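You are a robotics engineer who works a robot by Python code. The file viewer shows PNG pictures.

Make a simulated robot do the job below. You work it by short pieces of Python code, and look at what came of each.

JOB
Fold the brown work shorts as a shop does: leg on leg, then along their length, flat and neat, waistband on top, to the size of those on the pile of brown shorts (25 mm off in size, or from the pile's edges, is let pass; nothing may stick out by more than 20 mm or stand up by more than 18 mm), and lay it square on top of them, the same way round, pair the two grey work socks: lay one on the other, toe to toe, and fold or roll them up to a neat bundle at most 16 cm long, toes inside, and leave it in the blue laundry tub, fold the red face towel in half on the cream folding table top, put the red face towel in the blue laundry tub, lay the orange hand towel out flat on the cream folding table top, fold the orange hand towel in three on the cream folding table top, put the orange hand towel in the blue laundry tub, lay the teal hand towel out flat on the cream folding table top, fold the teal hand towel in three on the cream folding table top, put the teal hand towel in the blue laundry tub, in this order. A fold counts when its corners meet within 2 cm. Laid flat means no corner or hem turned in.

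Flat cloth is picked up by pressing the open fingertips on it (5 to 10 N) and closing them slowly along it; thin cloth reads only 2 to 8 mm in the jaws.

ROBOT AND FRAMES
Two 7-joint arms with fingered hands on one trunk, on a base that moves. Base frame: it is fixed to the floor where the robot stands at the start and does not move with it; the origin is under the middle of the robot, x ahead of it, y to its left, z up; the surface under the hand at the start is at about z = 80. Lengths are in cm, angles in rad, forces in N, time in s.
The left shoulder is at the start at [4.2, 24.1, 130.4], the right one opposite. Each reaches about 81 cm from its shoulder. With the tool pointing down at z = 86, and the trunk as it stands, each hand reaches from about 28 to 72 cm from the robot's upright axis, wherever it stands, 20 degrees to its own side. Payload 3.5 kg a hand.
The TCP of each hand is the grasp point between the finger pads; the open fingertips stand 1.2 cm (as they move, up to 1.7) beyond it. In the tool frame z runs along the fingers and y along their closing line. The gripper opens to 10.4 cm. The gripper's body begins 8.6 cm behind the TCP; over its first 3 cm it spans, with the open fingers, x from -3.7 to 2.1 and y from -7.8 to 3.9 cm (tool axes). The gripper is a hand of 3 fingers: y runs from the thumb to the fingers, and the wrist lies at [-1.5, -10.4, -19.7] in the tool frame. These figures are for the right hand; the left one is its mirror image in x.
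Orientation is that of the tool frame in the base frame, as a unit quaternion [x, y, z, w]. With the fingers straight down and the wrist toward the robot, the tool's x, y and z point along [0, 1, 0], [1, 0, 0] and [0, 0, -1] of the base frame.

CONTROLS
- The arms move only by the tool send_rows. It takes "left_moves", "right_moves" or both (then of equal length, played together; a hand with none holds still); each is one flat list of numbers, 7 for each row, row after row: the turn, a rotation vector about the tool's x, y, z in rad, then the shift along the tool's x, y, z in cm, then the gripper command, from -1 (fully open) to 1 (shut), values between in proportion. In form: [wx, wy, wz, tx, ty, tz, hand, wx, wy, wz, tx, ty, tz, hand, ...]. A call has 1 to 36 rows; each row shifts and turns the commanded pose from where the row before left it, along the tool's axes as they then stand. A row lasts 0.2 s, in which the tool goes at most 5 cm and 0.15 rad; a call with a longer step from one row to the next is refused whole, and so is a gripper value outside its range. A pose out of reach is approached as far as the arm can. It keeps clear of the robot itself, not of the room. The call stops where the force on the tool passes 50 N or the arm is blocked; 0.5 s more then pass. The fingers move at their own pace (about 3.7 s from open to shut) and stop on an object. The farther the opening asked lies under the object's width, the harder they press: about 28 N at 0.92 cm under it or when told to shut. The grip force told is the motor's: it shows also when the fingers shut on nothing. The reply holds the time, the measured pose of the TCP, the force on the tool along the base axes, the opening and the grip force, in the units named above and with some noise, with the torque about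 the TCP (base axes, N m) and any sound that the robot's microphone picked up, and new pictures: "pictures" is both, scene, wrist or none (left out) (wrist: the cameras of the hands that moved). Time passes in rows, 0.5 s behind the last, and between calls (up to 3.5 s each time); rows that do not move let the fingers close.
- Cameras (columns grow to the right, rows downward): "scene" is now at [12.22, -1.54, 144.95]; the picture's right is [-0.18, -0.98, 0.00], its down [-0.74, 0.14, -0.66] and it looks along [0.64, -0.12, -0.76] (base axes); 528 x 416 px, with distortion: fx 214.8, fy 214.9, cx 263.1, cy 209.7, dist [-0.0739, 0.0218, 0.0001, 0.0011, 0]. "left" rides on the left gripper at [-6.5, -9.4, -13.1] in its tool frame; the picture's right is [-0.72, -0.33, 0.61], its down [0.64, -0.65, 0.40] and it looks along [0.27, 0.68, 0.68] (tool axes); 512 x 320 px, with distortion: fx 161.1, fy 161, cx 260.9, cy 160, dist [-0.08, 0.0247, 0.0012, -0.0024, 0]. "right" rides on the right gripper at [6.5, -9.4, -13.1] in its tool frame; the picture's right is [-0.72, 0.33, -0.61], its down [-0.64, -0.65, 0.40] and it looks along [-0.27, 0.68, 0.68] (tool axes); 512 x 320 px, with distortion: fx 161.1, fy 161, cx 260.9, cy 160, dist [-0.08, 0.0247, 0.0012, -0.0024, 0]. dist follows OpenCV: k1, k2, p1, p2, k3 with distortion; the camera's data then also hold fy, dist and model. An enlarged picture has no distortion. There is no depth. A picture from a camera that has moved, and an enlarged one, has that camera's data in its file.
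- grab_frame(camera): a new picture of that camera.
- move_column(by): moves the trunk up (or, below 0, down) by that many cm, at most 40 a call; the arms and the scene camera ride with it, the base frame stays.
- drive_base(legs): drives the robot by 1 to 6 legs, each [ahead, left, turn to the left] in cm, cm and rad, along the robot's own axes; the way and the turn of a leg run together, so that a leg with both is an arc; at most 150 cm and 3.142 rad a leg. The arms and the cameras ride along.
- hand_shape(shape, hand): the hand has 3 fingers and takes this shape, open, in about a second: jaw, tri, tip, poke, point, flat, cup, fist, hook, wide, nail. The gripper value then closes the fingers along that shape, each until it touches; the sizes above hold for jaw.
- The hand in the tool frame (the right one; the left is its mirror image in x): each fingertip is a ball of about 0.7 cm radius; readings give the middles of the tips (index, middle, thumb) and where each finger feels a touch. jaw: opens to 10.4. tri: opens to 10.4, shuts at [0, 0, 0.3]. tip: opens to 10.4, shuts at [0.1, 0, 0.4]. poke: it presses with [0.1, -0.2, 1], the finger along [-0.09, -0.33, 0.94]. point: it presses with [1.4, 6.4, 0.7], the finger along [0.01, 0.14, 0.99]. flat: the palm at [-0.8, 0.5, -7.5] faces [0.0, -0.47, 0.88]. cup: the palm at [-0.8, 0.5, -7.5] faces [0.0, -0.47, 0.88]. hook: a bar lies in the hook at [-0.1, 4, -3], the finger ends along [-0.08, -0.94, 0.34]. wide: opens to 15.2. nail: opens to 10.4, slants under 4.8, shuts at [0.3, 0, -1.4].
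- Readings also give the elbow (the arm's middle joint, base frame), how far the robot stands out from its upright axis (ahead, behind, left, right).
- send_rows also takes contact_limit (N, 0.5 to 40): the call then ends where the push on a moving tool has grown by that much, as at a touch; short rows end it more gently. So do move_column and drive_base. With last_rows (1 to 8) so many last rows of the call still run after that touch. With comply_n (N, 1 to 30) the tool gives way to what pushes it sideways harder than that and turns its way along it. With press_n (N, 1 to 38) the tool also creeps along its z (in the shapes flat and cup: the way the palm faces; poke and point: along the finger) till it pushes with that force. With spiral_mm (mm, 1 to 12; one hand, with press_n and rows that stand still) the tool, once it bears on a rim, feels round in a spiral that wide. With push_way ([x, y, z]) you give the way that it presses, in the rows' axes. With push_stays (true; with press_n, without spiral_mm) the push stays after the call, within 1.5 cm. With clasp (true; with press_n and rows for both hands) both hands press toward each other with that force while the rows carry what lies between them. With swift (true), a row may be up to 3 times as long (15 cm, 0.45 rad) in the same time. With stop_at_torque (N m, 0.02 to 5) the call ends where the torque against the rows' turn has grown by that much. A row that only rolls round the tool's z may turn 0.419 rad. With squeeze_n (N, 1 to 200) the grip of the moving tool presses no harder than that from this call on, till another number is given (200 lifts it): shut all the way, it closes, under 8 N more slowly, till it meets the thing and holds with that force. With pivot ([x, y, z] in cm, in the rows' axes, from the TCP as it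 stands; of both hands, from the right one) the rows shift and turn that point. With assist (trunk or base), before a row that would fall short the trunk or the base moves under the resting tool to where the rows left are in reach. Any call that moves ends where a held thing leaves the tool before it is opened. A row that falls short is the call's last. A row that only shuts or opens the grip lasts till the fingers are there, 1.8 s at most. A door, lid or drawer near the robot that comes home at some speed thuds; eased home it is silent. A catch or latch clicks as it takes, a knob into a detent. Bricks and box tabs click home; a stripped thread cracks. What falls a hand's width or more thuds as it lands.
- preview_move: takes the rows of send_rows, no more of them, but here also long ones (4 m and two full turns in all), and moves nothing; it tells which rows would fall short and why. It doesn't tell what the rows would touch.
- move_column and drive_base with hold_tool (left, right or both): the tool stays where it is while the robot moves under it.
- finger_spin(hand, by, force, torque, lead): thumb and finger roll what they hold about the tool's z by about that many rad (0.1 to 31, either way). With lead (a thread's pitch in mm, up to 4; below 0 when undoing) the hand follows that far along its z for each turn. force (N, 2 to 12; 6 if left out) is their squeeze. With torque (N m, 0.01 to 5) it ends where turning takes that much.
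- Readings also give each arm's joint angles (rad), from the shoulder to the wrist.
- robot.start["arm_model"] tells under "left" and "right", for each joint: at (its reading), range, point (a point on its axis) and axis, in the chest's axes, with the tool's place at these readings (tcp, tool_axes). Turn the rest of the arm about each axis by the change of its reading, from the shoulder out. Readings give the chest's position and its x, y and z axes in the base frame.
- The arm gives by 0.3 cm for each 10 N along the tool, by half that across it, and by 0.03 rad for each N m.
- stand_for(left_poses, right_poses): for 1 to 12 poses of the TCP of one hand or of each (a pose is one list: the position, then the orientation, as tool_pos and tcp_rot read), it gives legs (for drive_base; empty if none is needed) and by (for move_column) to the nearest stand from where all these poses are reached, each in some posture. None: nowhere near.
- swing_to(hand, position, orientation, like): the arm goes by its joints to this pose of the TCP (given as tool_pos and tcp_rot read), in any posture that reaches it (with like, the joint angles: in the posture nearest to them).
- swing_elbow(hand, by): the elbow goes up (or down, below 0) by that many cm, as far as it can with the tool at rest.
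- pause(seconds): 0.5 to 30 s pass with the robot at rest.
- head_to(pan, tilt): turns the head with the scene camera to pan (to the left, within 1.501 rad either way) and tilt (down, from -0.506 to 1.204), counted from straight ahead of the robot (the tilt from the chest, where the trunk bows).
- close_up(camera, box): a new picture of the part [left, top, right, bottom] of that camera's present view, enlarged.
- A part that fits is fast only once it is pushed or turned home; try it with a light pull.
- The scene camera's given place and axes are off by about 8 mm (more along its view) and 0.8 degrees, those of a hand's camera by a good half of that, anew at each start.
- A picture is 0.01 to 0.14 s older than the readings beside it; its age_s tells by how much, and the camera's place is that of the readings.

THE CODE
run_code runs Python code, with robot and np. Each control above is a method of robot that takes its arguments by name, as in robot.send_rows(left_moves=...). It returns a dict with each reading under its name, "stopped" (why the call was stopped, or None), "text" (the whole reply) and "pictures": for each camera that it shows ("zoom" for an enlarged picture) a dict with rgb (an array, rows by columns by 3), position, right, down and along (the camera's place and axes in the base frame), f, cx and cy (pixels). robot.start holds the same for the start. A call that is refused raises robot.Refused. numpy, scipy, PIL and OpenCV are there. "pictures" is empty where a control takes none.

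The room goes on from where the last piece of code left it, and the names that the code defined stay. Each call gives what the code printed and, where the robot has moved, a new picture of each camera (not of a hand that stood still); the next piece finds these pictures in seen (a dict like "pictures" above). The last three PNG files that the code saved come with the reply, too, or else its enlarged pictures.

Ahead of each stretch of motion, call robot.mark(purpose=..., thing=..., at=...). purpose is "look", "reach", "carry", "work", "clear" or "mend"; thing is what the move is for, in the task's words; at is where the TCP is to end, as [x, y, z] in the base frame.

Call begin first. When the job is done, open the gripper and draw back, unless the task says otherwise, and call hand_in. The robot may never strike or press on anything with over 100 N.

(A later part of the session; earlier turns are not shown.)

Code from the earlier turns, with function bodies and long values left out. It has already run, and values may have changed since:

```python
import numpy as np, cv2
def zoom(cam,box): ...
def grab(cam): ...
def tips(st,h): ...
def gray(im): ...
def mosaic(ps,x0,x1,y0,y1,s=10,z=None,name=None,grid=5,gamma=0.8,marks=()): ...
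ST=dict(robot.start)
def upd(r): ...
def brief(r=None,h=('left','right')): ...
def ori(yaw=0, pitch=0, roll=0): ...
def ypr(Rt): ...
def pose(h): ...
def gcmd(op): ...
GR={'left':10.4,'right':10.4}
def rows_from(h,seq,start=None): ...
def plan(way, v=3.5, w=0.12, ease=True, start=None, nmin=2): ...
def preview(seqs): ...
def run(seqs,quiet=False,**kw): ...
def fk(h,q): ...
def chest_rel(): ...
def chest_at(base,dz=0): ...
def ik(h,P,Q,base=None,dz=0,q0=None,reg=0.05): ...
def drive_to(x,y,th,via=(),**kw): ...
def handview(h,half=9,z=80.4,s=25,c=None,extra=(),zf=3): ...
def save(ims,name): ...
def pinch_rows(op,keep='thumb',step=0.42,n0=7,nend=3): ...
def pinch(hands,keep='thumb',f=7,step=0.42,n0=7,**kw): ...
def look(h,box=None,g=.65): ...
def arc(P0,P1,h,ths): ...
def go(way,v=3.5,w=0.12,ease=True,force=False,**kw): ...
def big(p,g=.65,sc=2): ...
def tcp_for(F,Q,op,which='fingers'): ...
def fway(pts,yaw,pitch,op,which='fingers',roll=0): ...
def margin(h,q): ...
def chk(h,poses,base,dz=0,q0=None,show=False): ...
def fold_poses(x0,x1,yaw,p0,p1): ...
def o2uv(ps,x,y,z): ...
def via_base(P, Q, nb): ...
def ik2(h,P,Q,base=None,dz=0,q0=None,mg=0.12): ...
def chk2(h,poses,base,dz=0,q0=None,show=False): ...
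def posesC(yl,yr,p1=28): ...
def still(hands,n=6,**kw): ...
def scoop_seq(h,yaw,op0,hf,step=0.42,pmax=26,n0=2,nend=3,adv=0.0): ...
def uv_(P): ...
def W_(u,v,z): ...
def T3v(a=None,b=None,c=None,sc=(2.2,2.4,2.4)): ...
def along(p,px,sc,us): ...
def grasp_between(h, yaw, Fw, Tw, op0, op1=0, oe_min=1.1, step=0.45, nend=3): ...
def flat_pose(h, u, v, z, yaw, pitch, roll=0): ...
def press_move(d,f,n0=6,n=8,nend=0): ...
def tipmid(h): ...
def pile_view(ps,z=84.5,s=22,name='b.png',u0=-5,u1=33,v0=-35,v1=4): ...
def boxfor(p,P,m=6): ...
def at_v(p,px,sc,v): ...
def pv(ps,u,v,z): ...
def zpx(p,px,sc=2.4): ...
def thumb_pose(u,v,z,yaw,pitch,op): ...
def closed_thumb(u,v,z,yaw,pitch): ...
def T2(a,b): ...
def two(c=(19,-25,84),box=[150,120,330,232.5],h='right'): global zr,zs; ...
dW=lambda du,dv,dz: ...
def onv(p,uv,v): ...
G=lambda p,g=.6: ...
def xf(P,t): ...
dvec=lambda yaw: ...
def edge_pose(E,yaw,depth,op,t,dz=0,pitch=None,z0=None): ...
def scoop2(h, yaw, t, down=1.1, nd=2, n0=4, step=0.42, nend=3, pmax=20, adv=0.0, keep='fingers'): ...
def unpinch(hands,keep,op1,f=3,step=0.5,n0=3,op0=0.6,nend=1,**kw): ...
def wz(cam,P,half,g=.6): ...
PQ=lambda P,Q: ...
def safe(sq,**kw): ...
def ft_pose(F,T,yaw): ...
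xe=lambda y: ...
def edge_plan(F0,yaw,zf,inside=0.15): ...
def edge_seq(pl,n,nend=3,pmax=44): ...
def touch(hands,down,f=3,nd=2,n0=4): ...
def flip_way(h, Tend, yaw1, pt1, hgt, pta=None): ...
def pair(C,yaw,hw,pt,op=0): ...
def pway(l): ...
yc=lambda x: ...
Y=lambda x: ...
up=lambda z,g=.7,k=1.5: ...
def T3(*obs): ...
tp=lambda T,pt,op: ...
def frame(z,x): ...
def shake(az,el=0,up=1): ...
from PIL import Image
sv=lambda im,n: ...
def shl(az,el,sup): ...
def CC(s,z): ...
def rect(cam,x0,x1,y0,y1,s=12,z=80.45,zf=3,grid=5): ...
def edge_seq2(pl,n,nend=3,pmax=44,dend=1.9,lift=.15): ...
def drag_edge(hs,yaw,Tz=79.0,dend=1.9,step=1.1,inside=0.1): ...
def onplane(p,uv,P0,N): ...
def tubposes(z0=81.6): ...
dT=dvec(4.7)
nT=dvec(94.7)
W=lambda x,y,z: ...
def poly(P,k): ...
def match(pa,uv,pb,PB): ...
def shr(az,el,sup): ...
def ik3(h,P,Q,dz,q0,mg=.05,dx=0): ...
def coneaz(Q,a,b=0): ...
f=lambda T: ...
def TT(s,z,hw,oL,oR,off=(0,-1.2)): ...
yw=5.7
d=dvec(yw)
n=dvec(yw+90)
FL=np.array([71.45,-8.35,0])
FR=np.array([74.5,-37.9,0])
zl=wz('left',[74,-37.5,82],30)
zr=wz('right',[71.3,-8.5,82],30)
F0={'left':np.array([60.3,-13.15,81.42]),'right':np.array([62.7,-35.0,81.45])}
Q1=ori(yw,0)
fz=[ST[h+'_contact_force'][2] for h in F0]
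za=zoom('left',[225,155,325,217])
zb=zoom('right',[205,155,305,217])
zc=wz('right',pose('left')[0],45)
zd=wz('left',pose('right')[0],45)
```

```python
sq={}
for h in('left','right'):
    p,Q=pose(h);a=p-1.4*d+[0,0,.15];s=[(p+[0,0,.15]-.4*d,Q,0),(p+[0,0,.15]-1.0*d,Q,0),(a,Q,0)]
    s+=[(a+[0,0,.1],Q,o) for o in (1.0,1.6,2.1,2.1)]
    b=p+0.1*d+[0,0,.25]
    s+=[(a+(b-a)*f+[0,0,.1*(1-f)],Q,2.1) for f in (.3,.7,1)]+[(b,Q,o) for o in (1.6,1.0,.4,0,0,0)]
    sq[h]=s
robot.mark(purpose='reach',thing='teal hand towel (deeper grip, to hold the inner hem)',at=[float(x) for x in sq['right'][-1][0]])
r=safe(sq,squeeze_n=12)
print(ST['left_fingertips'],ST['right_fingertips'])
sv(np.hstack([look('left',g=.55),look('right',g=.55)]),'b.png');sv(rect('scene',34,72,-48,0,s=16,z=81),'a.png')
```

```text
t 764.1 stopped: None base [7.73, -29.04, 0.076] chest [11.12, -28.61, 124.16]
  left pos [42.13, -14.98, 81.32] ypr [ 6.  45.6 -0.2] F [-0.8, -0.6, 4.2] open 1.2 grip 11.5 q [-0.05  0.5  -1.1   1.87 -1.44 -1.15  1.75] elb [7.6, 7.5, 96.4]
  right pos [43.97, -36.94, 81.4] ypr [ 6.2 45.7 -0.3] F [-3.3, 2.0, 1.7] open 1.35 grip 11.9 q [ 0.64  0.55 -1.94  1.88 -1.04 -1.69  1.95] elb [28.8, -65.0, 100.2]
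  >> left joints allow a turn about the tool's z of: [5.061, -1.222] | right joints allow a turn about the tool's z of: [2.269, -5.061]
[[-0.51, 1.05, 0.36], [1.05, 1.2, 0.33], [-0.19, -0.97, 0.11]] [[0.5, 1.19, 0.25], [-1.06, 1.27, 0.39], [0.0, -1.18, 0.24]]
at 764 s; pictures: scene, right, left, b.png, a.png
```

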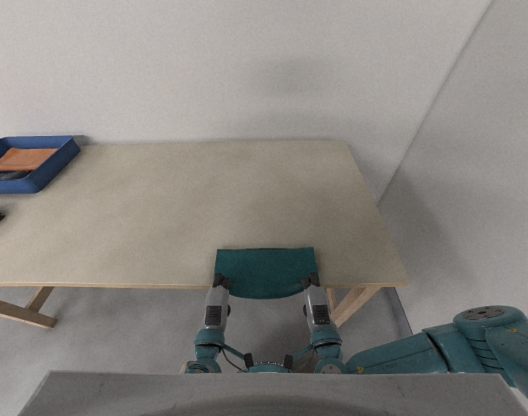

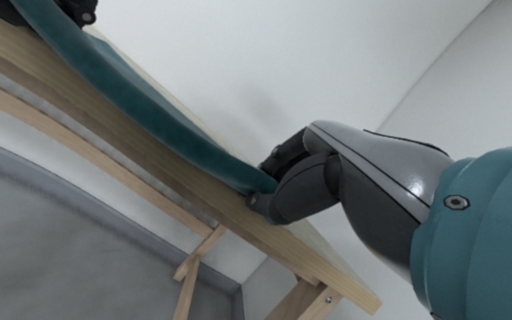

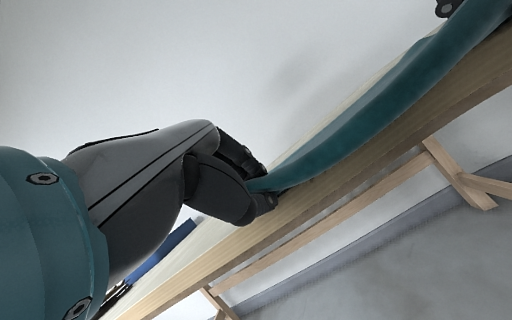

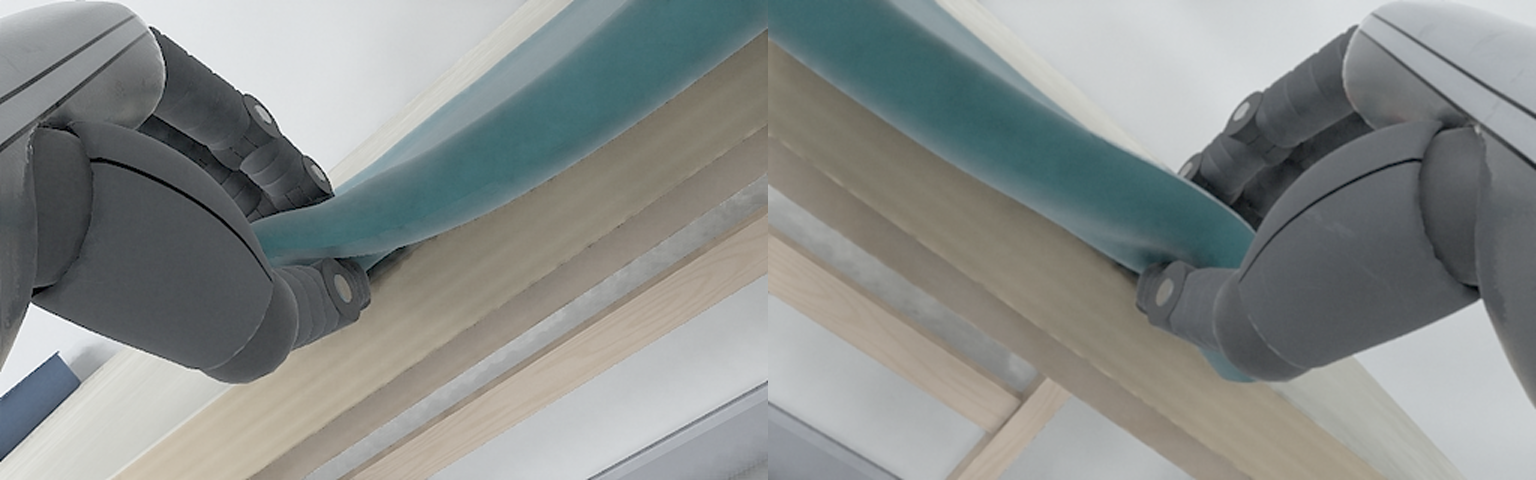

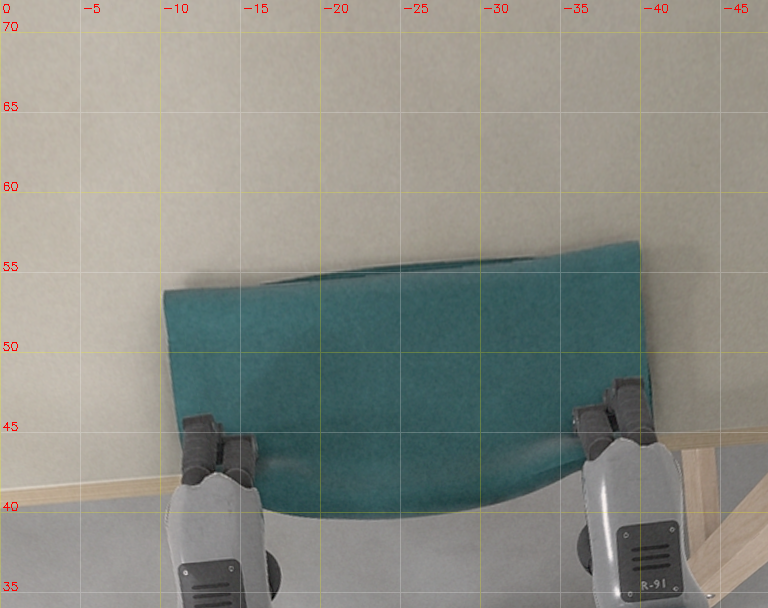

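```python
hw=np.linalg.norm(pose('left')[0]-pose('right')[0])/2
C0=(pose('left')[0]+pose('right')[0])/2;y0=np.degrees(np.arctan2(*(pose('left')[0]-pose('right')[0])[[1,0]]))-90;print(C0,y0,hw)
L=[pair(C0+[0,0,1.5],y0,hw,45),pair(C0+3.2*d+[0,0,5.8],y0,hw,43),pair(C0+10*d+[0,0,13.5],y0-1,hw,40),pair(C0+19*d+[0,1.2,21],y0-5,hw,40),pair([76,-20.3,106.5],-5.8,hw,42)]
robot.mark(purpose='carry',thing='teal hand towel (to the blue laundry tub)',at=[float(x) for x in L[-1]['right'][0]])
r=go(pway(L),v=2.2)
sv(np.hstack([up(grab('left'),g=.55),up(grab('right'),g=.55)]),'b.png');sv(up(zoom('scene',[180,90,340,216]),g=.55),'a.png')
```

```text
[ 43.05 -25.96  81.36] 4.789551749035226 11.018547998715619
t 769.4 stopped: None base [7.73, -29.04, 0.076] chest [11.15, -28.6, 124.09]
  left pos [77.14, -9.39, 106.51] ypr [-5.9 42.1  0.4] F [-1.8, 0.5, 2.6] open 1.03 grip 12.5 q [ 0.96  0.43 -0.77  1.51  0.04 -0.73  0.79] elb [33.2, 8.0, 107.0]
  right pos [74.97, -31.26, 106.48] ypr [-5.9 42.2  0. ] F [-2.6, 1.2, 1.2] open 1.19 grip 12.0 q [ 1.3   0.3  -1.38  1.53 -0.16 -1.39  1.48] elb [43.1, -56.4, 113.5]
  >> left joints allow a turn about the tool's z of: [0.698, -2.443] | right joints allow a turn about the tool's z of: [1.571, -1.396]
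at 771 s; pictures: scene, right, left, b.png, a.png
```

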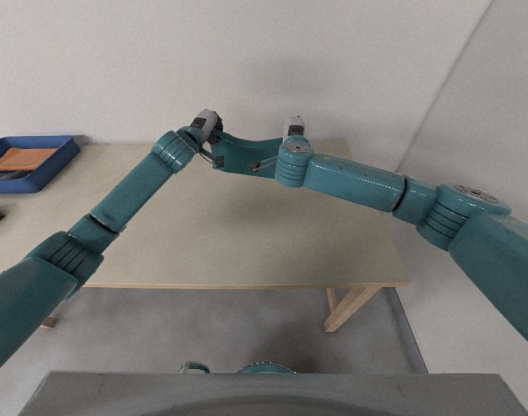

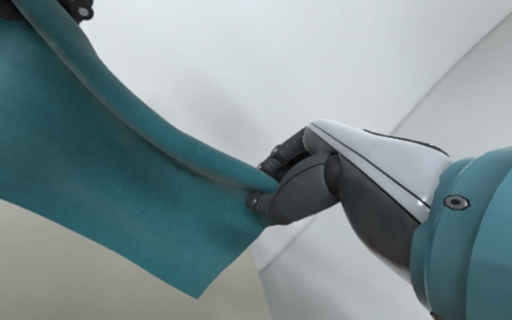

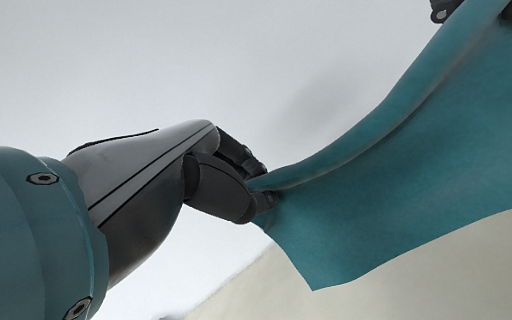

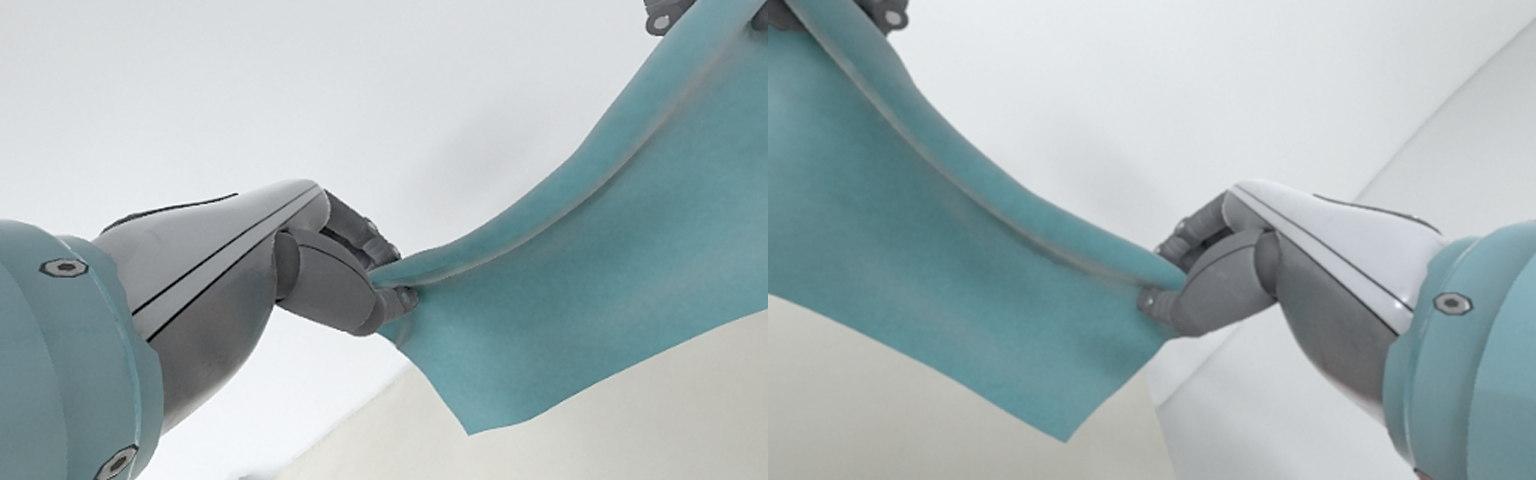

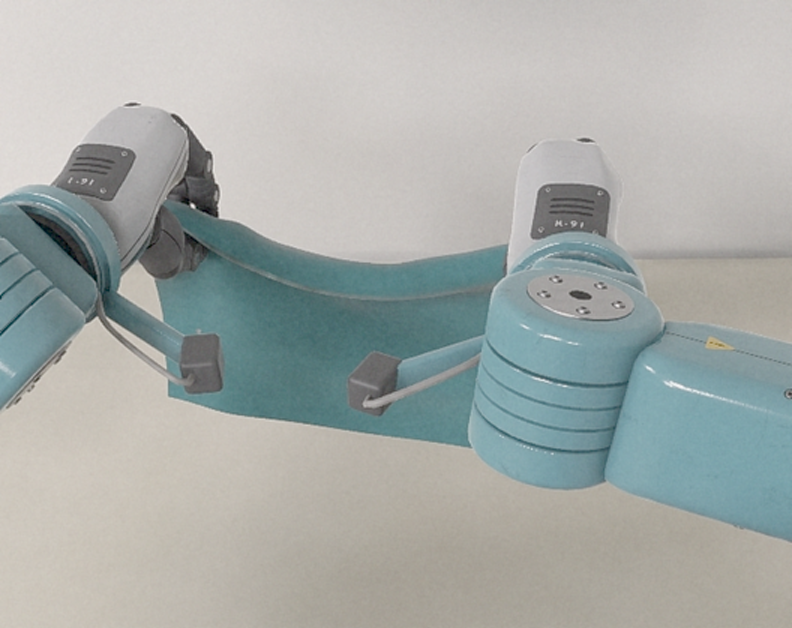

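```python
hw=11.42
r=go(pway([pair([76,-20.3,106.5],-5.8,hw,38)]),v=.5,w=.04)
sv(np.hstack([up(grab('left'),g=.55),up(grab('right'),g=.55)]),'b.png');sv(up(zoom('scene',[180,90,340,216]),g=.55),'a.png')
```

```text
t 771.8 stopped: None base [7.73, -29.04, 0.076] chest [11.15, -28.6, 124.09]
  left pos [77.07, -9.06, 106.55] ypr [-5.8 38.  -0.4] F [-2.0, -2.0, 2.1] open 1.03 grip 12.0 q [ 1.01  0.45 -0.8   1.5   0.17 -0.78  0.74] elb [33.8, 8.6, 108.3]
  right pos [74.81, -31.64, 106.43] ypr [-5.8 37.7  0.3] F [-2.3, 3.2, 1.0] open 1.19 grip 11.7 q [ 1.31  0.3  -1.34  1.54 -0.06 -1.39  1.42] elb [43.2, -56.8, 114.0]
  >> left joints allow a turn about the tool's z of: [0.524, -2.094] | right joints allow a turn about the tool's z of: [1.571, -1.396]
at 773 s; pictures: scene, right, left, b.png, a.png
```

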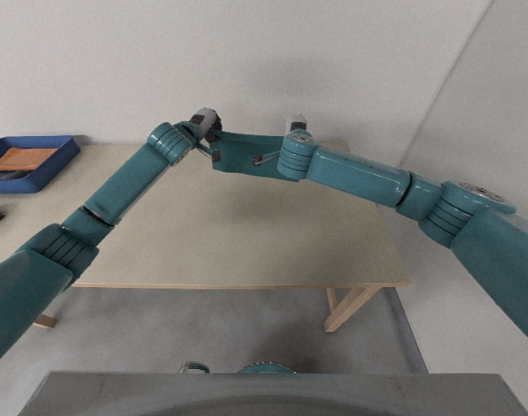

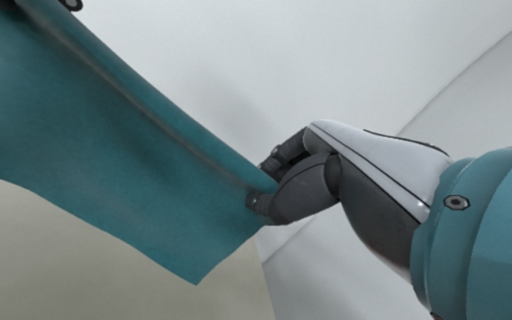

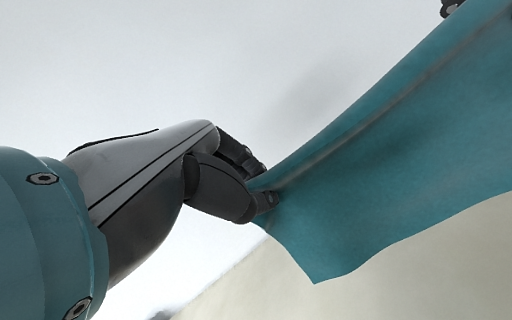

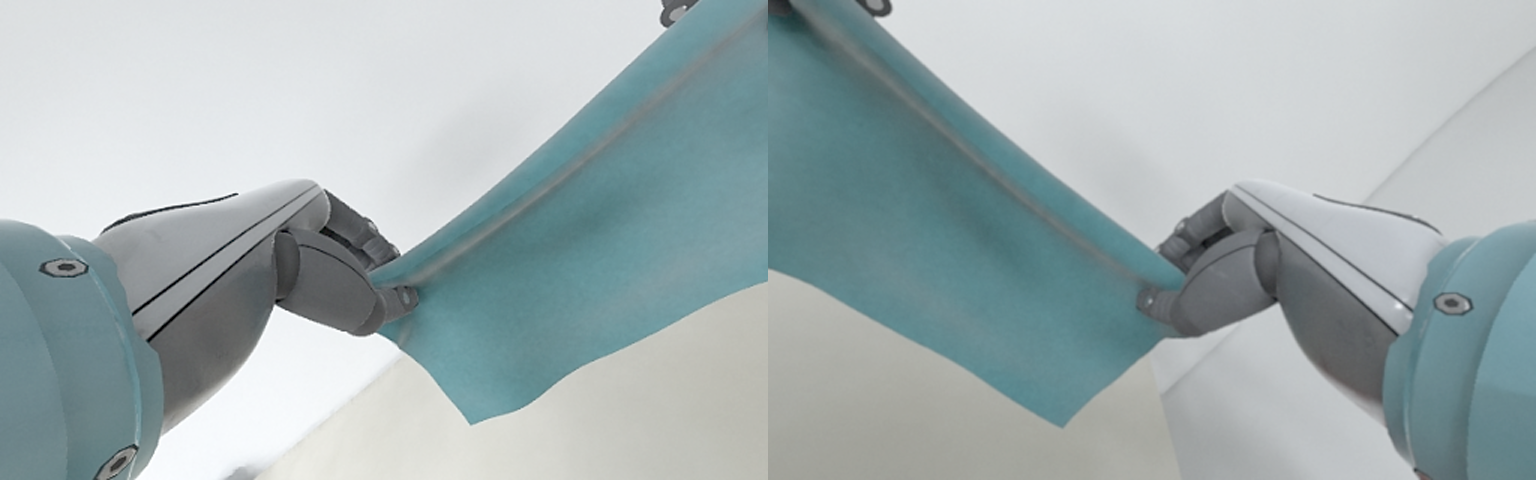

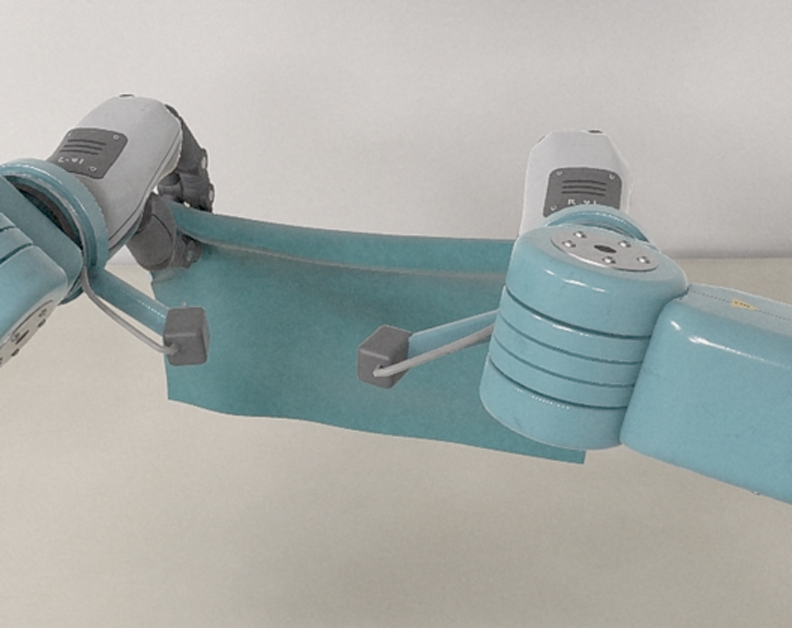

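```python
robot.mark(purpose='carry',thing='teal hand towel (to the blue laundry tub)',at=[89.3,81.6,106.5])
r=upd(robot.move_column(by=-7.5,hold_tool='both'))
r=drive_to(23.4,71.5,0.26,via=[(16,30,0.15)])
zs=zoom('scene',[215,100,365,219]);pl=grab('left');pr=grab('right')
sv(np.hstack([up(pl,g=.55),up(pr,g=.55)]),'b.png');sv(up(zs,g=.6),'a.png')
```

```text
legs [[14.878, 57.744, 0.074], [15.701, 39.144, 0.11]]
t 780.1 stopped: None base [22.61, 70.65, 0.271] chest [28.39, 72.35, 116.62]
  left pos [87.36, 103.53, 106.5] ypr [ 5.1 38.  -0.4] F [-1.1, -1.9, 2.4] open 1.03 grip 12.5 q [ 1.18  0.5  -0.77  1.65  0.29 -0.98  0.7 ] elb [44.3, 114.6, 103.7]
  right pos [89.37, 80.84, 106.44] ypr [ 5.1 37.7  0.3] F [-2.9, 3.1, 0.9] open 1.19 grip 12.2 q [ 1.47  0.33 -1.26  1.69  0.05 -1.54  1.31] elb [66.1, 50.3, 109.5]
at 781 s; pictures: scene, right, left, b.png, a.png
```

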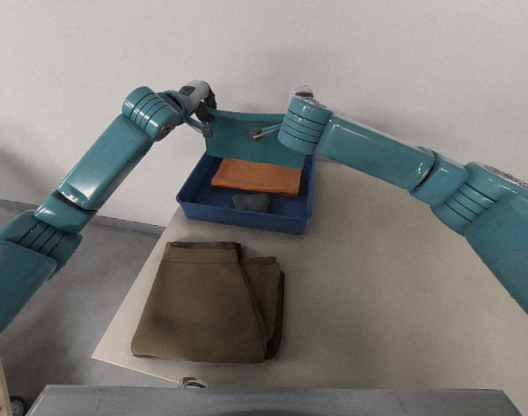

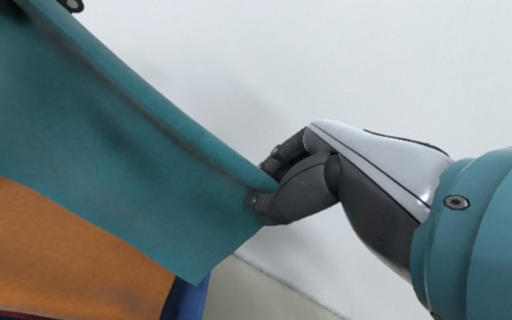

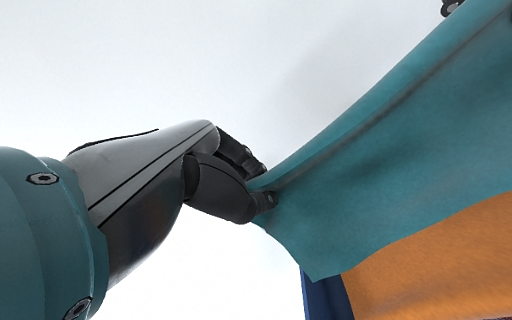

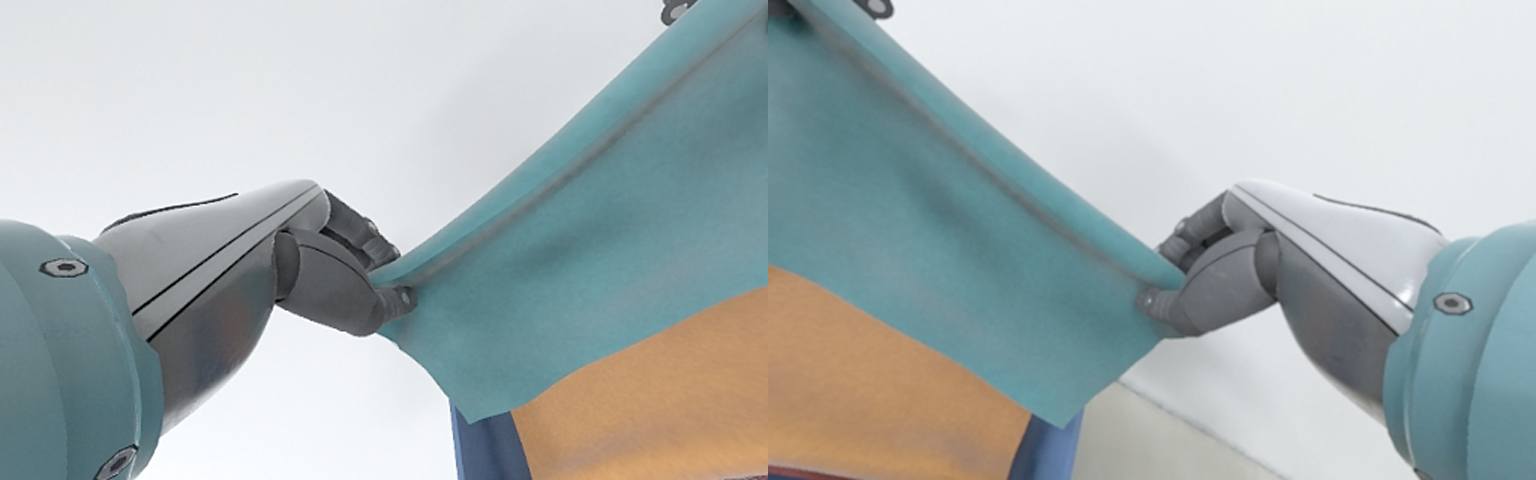

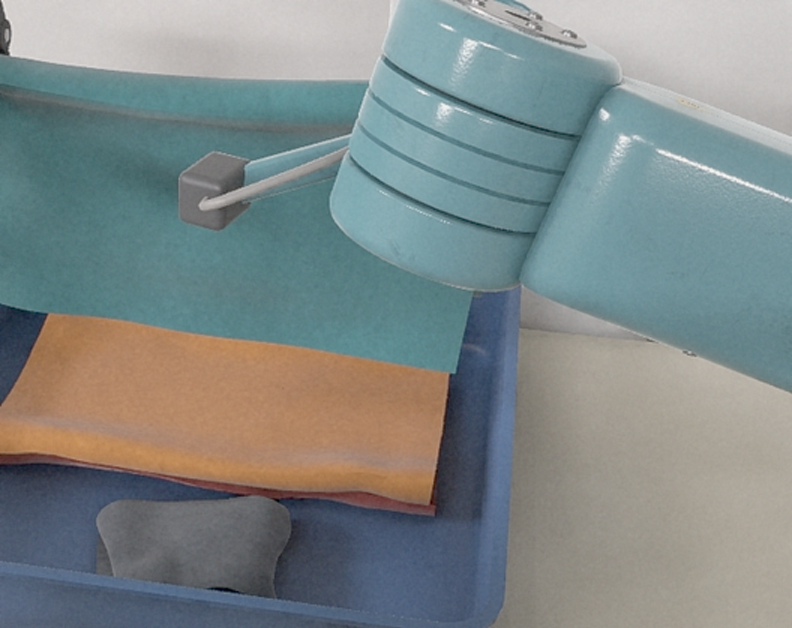

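```python
import inspect
print(hw,dT,nT)
print(pose('left'),pose('right'))
```

```text
11.42 [1.   0.08 0.  ] [-0.08  1.    0.  ]
(array([ 87.36, 103.53, 106.5 ]), Rotation.from_matrix(array([[-0.08,  0.79,  0.61],
                            [ 1.  ,  0.07,  0.05],
                            [-0.01,  0.62, -0.79]]))) (array([ 89.37,  80.84, 106.44]), Rotation.from_matrix(array([[-0.09,  0.79,  0.61],
                            [ 1.  ,  0.07,  0.06],
                            [ 0.  ,  0.61, -0.79]])))
at 781 s; pictures: none, as the robot has not moved
```

```python
ps=grab('scene');pl=grab('left');pr=grab('right')
def up15(p,g=.7):
    im=(255*(p['rgb']/255.)**g).astype(np.uint8);return np.array(Image.fromarray(im).resize((int(im.shape[1]*1.5),int(im.shape[0]*1.5)),Image.LANCZOS))
zs=wz('scene',[90,92,92],90)
sv(up15(zs),'a.png');sv(up15(pl),'b.png');sv(up15(pr),'c.png')
print(zs['rgb'].shape,pl['rgb'].shape)
```

```text
(419, 528, 3) (320, 512, 3)
at 781 s; pictures: a.png, b.png, c.png
```

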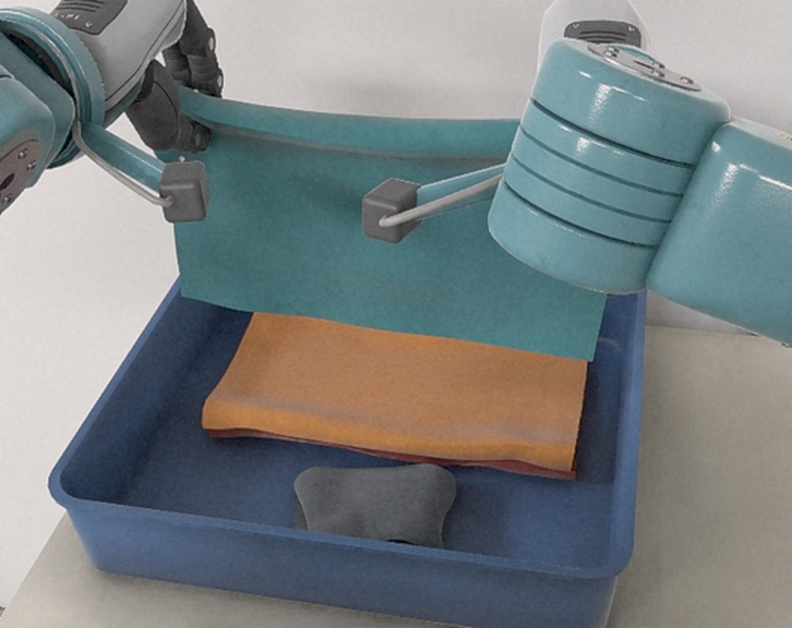

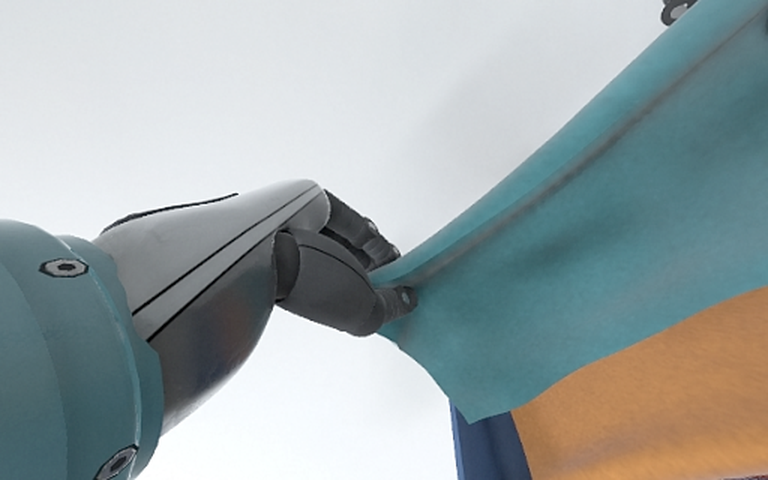

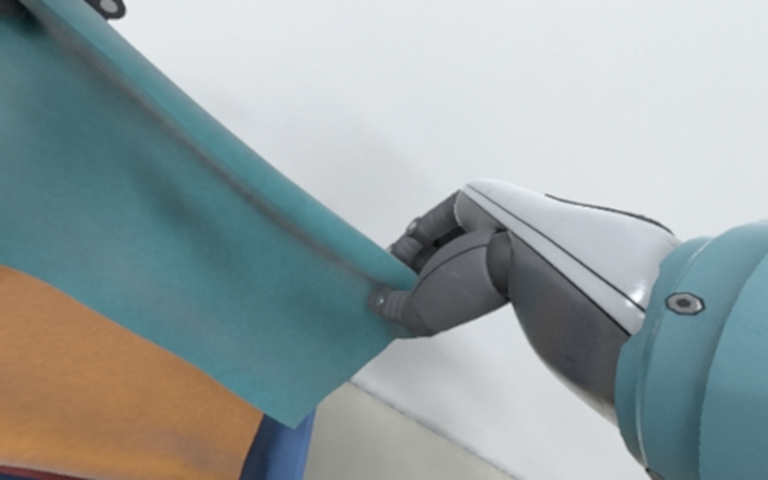

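```python
print('BL',T3((zs,(181,296)),(pl,(469,423))))
print('BR',T3((zs,(593,360)),(pr,(294,429))))
print('orange near L',onplane(zs,(204,420),[0,0,82.8],[0,0,1]),'near R',onplane(zs,(572,462),[0,0,82.8],[0,0,1]))
print('rim',[onplane(zs,uv,[0,0,88],[0,0,1]) for uv in [(66,470),(120,380),(170,300),(625,550),(633,420),(640,310)]])
print([round(yc(x),2) for x in (88,96,101)])
```

```text
BL (array([ 88.52, 108.21,  92.25]), [0.01, 0.01])
BR (array([89.66, 77.87, 91.79]), [0.07, 0.07])
orange near L [ 85.75 107.02  82.8 ] near R [88.7  78.16 82.8 ]
rim [array([ 73.52, 110.42,  88.  ]), array([ 83.03, 111.48,  88.  ]), array([ 93.31, 112.45,  88.  ]), array([76.37, 73.41, 88.  ]), array([88.55, 74.42, 88.  ]), array([101.91,  75.5 ,  88.  ])]
[93.3, 93.96, 94.38]
at 781 s; pictures: none, as the robot has not moved
```

```python
hw=11.35
L=[pair([x,yc(x)-1.05,z],4.9,hw,pt) for x,z,pt in [(96,104.5,42),(101.2,101.0,43),(101.7,99.2,43)]]
robot.mark(purpose='carry',thing='teal hand towel',at=[float(v) for v in L[-1]['right'][0]])
r=go(pway(L),v=1.6)
ps=grab('scene');pl=grab('left');pr=grab('right')
zs=wz('scene',[98,93,88],80)
sv(up15(zs),'a.png');sv(up15(pl),'b.png');sv(up15(pr),'c.png')
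```

```text
t 784.9 stopped: None base [22.61, 70.69, 0.271] chest [28.36, 72.34, 116.68]
  left pos [100.7, 104.64, 99.22] ypr [ 4.6 42.8  0.3] F [-1.4, -2.2, 2.7] open 1.03 grip 11.9 q [ 1.36  0.09 -0.8   0.6   0.17 -0.28  0.6 ] elb [51.6, 104.4, 107.1]
  right pos [102.67, 81.96, 99.26] ypr [ 4.8 42.7  0.1] F [-2.7, 2.8, 0.6] open 1.19 grip 12.0 q [ 1.42  0.12 -1.3   0.91 -0.17 -0.94  1.45] elb [64.9, 56.4, 107.9]
  >> left joints allow a turn about the tool's z of: [0.0, -0.698] | right joints allow a turn about the tool's z of: [0.524, -0.873]
at 785 s; pictures: scene, right, left, a.png, b.png, c.png
```

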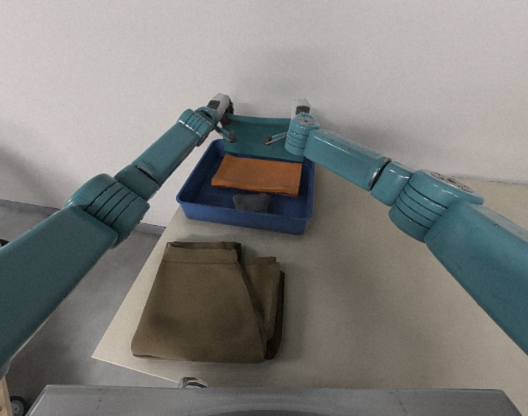

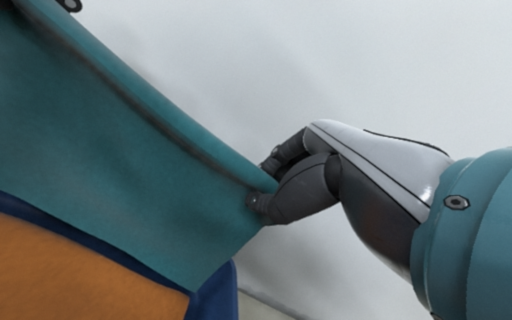

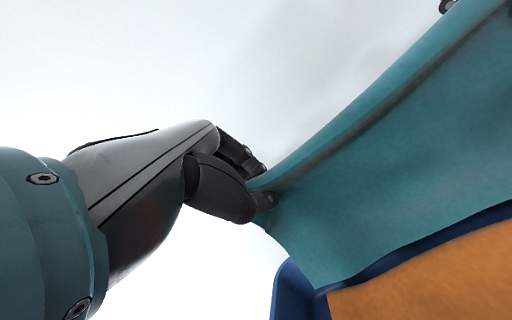

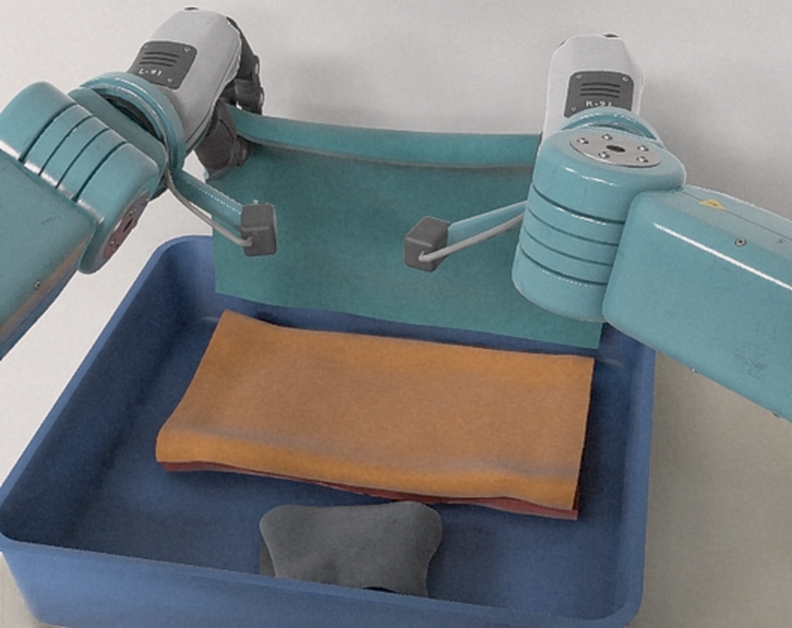

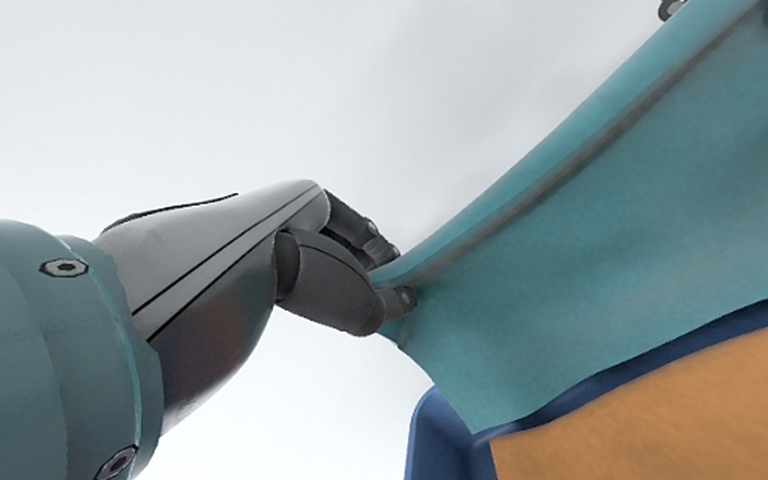

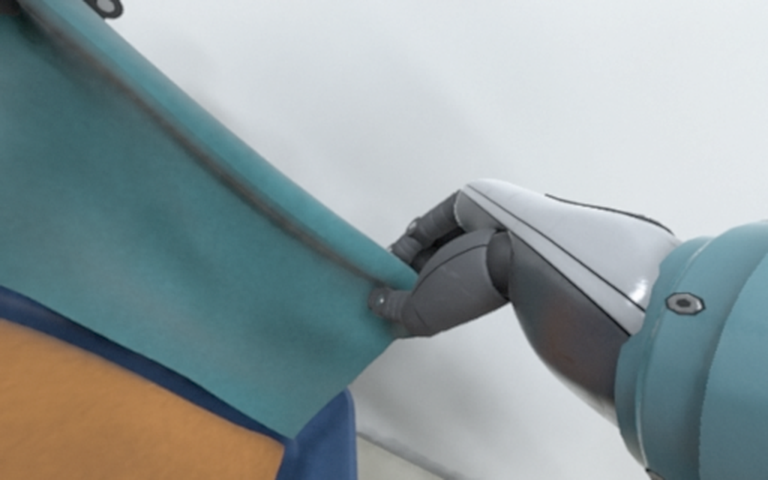

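```python
print('BL',T3((zs,(216,293)),(pl,(472,435))))
print('BR',T3((zs,(598,347)),(pr,(291,439))))
print('OL',T3((zs,(225,310)),(pl,(490,440))))
print('OR',T3((zs,(594,358)),(pr,(284,443))))
```

```text
BL (array([101.62, 108.98,  85.41]), [0.15, 0.15])
BR (array([103.46,  78.97,  84.63]), [0.0, 0.0])
OL (array([102.73, 108.91,  83.07]), [0.03, 0.03])
OR (array([103.72,  79.08,  83.55]), [0.13, 0.13])
at 785 s; pictures: none, as the robot has not moved
```

```python
L=[pair([x,yc(x)-1.05,z],4.9,hw,pt) for x,z,pt in [(101.3,97.9,43),(100.1,96.0,42),(94.9,91.3,35),(91.0,87.6,28),(88.9,85.7,25)]]
robot.mark(purpose='carry',thing='teal hand towel',at=[float(v) for v in L[-1]['right'][0]])
r=go(pway(L),v=1.3)
ps=grab('scene');pl=grab('left');pr=grab('right')
zs=wz('scene',[94,93,84],75)
sv(up15(zs),'a.png');sv(up15(pl),'b.png');sv(up15(pr),'c.png')
```

```text
t 789.1 stopped: None base [22.61, 70.7, 0.271] chest [28.37, 72.36, 116.66]
  left pos [88.0, 103.62, 85.68] ypr [ 4.9 25.2  0.1] F [-0.6, -1.2, 1.6] open 1.01 grip 12.0 q [ 0.97  0.38 -0.83  1.29  0.22 -0.72  0.66] elb [43.0, 110.7, 97.9]
  right pos [89.99, 81.02, 85.65] ypr [ 5.1 25.7 -0.3] F [-1.5, 2.6, 1.0] open 1.12 grip 11.8 q [ 1.2   0.26 -1.35  1.36 -0.03 -1.26  1.45] elb [63.0, 51.8, 101.6]
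  >> left joints allow a turn about the tool's z of: [0.524, -1.745] | right joints allow a turn about the tool's z of: [1.222, -1.222]
at 789 s; pictures: scene, right, left, a.png, b.png, c.png
```

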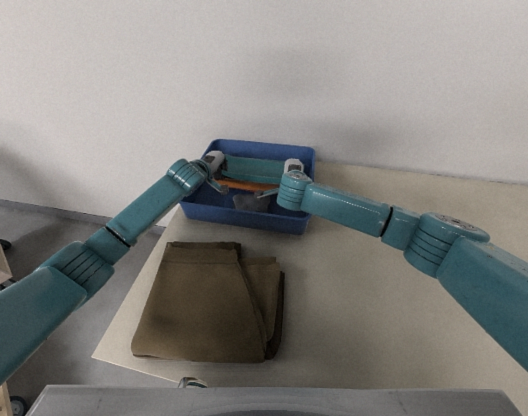

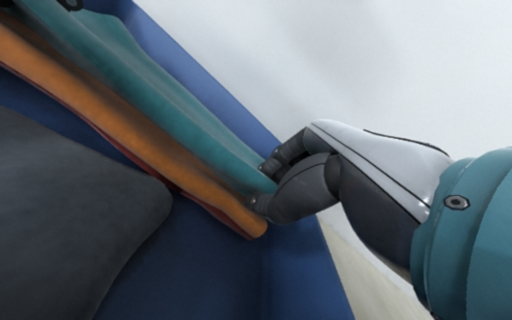

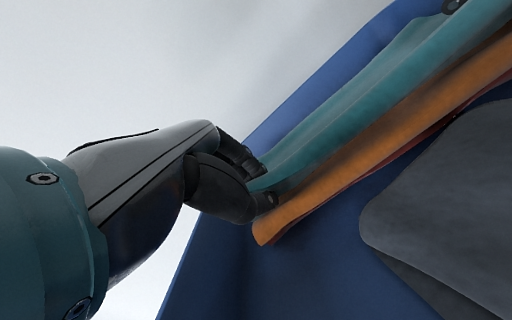

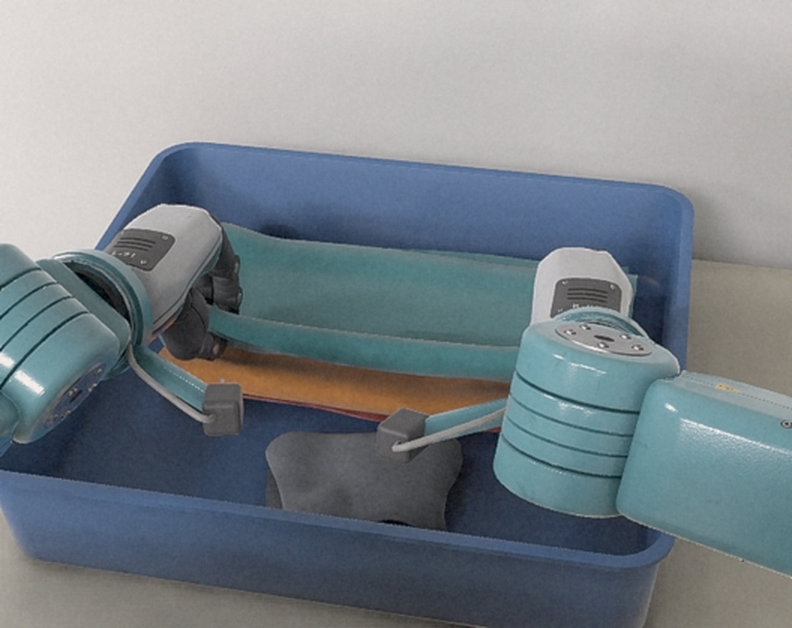

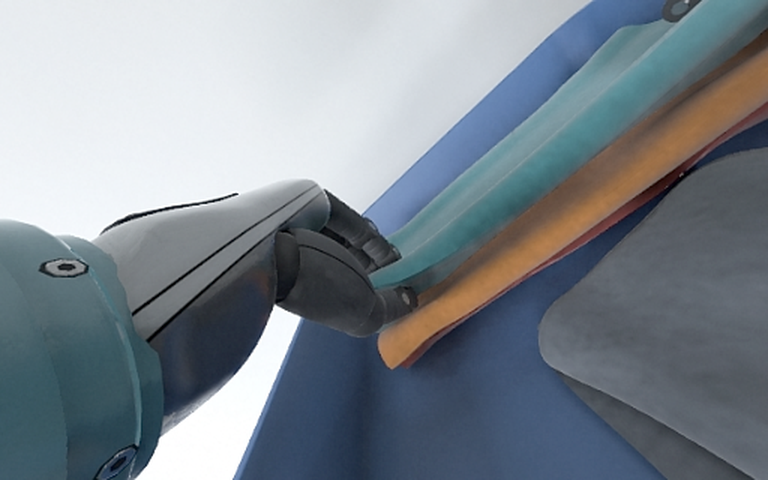

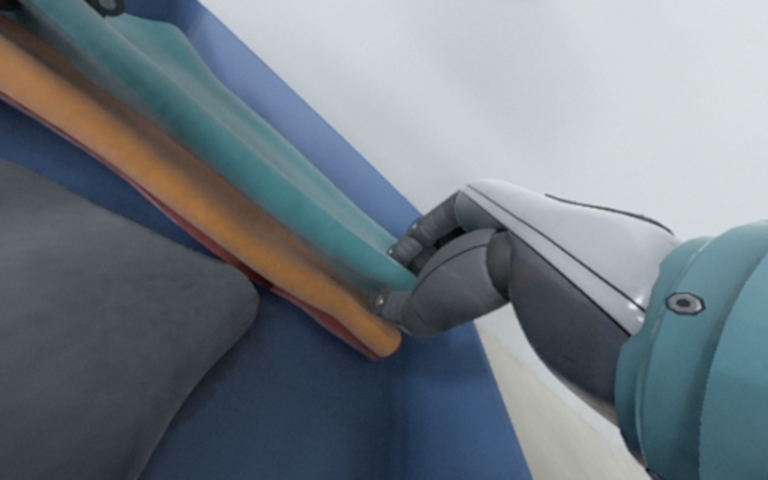

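```python
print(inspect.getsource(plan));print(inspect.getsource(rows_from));print(GR)
print(tips('left'),tips('right'))
```

```text
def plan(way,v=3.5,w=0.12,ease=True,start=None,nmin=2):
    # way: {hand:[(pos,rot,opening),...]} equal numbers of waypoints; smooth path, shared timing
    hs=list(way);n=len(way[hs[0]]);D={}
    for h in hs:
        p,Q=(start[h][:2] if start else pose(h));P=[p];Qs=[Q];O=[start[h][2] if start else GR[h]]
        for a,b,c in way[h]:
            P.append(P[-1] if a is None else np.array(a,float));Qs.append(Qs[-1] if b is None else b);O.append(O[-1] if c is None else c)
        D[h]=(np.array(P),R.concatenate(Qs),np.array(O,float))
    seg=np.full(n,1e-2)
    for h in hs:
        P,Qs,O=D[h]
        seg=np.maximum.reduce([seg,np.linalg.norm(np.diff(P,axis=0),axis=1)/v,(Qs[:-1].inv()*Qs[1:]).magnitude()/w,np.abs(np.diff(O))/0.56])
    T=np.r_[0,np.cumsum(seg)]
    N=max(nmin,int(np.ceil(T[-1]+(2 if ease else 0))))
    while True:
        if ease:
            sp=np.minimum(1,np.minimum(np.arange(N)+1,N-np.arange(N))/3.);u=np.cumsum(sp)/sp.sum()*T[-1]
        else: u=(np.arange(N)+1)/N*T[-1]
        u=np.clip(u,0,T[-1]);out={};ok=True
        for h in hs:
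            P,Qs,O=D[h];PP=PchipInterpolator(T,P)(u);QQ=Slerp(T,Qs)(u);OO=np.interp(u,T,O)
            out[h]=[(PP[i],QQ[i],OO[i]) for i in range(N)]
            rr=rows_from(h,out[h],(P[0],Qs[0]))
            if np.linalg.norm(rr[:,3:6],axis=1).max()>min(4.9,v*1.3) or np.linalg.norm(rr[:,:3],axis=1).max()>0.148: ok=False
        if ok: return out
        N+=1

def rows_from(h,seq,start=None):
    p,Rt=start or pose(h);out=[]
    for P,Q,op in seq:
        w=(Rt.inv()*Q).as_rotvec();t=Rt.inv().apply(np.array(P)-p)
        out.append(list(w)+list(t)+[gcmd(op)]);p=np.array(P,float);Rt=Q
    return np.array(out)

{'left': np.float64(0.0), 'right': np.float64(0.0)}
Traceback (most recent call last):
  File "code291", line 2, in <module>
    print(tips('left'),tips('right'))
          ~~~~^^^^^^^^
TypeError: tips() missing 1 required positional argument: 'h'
at 789 s; pictures: none, as the robot has not moved
```

```python
way={}
for h in ('left','right'):
    p1,Q1=pose(h)
    w=[(p1+Q1.apply([0,max(0,o-.9)/2,0]),Q1,o) for o in (1.3,1.8,2.4,3.0,3.6)]
    a=w[-1][0]-3.6*dT+np.array([0,0,.2])
    w.append((a,Q1,3.6))
    way[h]=w
robot.mark(purpose='clear',thing='teal hand towel',at=[float(v) for v in way['right'][-1][0]])
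r=go(way,v=0.9)
ps=grab('scene');pl=grab('left');pr=grab('right')
zs=wz('scene',[94,93,84],75)
sv(up15(zs),'a.png');sv(up15(pl),'b.png');sv(up15(pr),'c.png')
```

```text
t 792.7 stopped: None base [22.61, 70.7, 0.271] chest [28.36, 72.35, 116.66]
  left pos [85.65, 103.43, 86.46] ypr [ 4.9 25.2  0.1] F [-0.9, 0.2, 1.5] open 3.56 grip 0.1 q [ 0.92  0.43 -0.81  1.44  0.2  -0.8   0.68] elb [41.2, 111.9, 97.1]
  right pos [87.59, 80.88, 86.43] ypr [ 5.  25.2 -0.3] F [-1.7, 1.2, 0.9] open 3.35 grip 0.0 q [ 1.18  0.28 -1.34  1.48 -0.04 -1.35  1.44] elb [62.8, 50.9, 101.1]
  >> left joints allow a turn about the tool's z of: [0.524, -1.92] | right joints allow a turn about the tool's z of: [1.396, -1.222]
at 793 s; pictures: scene, right, left, a.png, b.png, c.png
```

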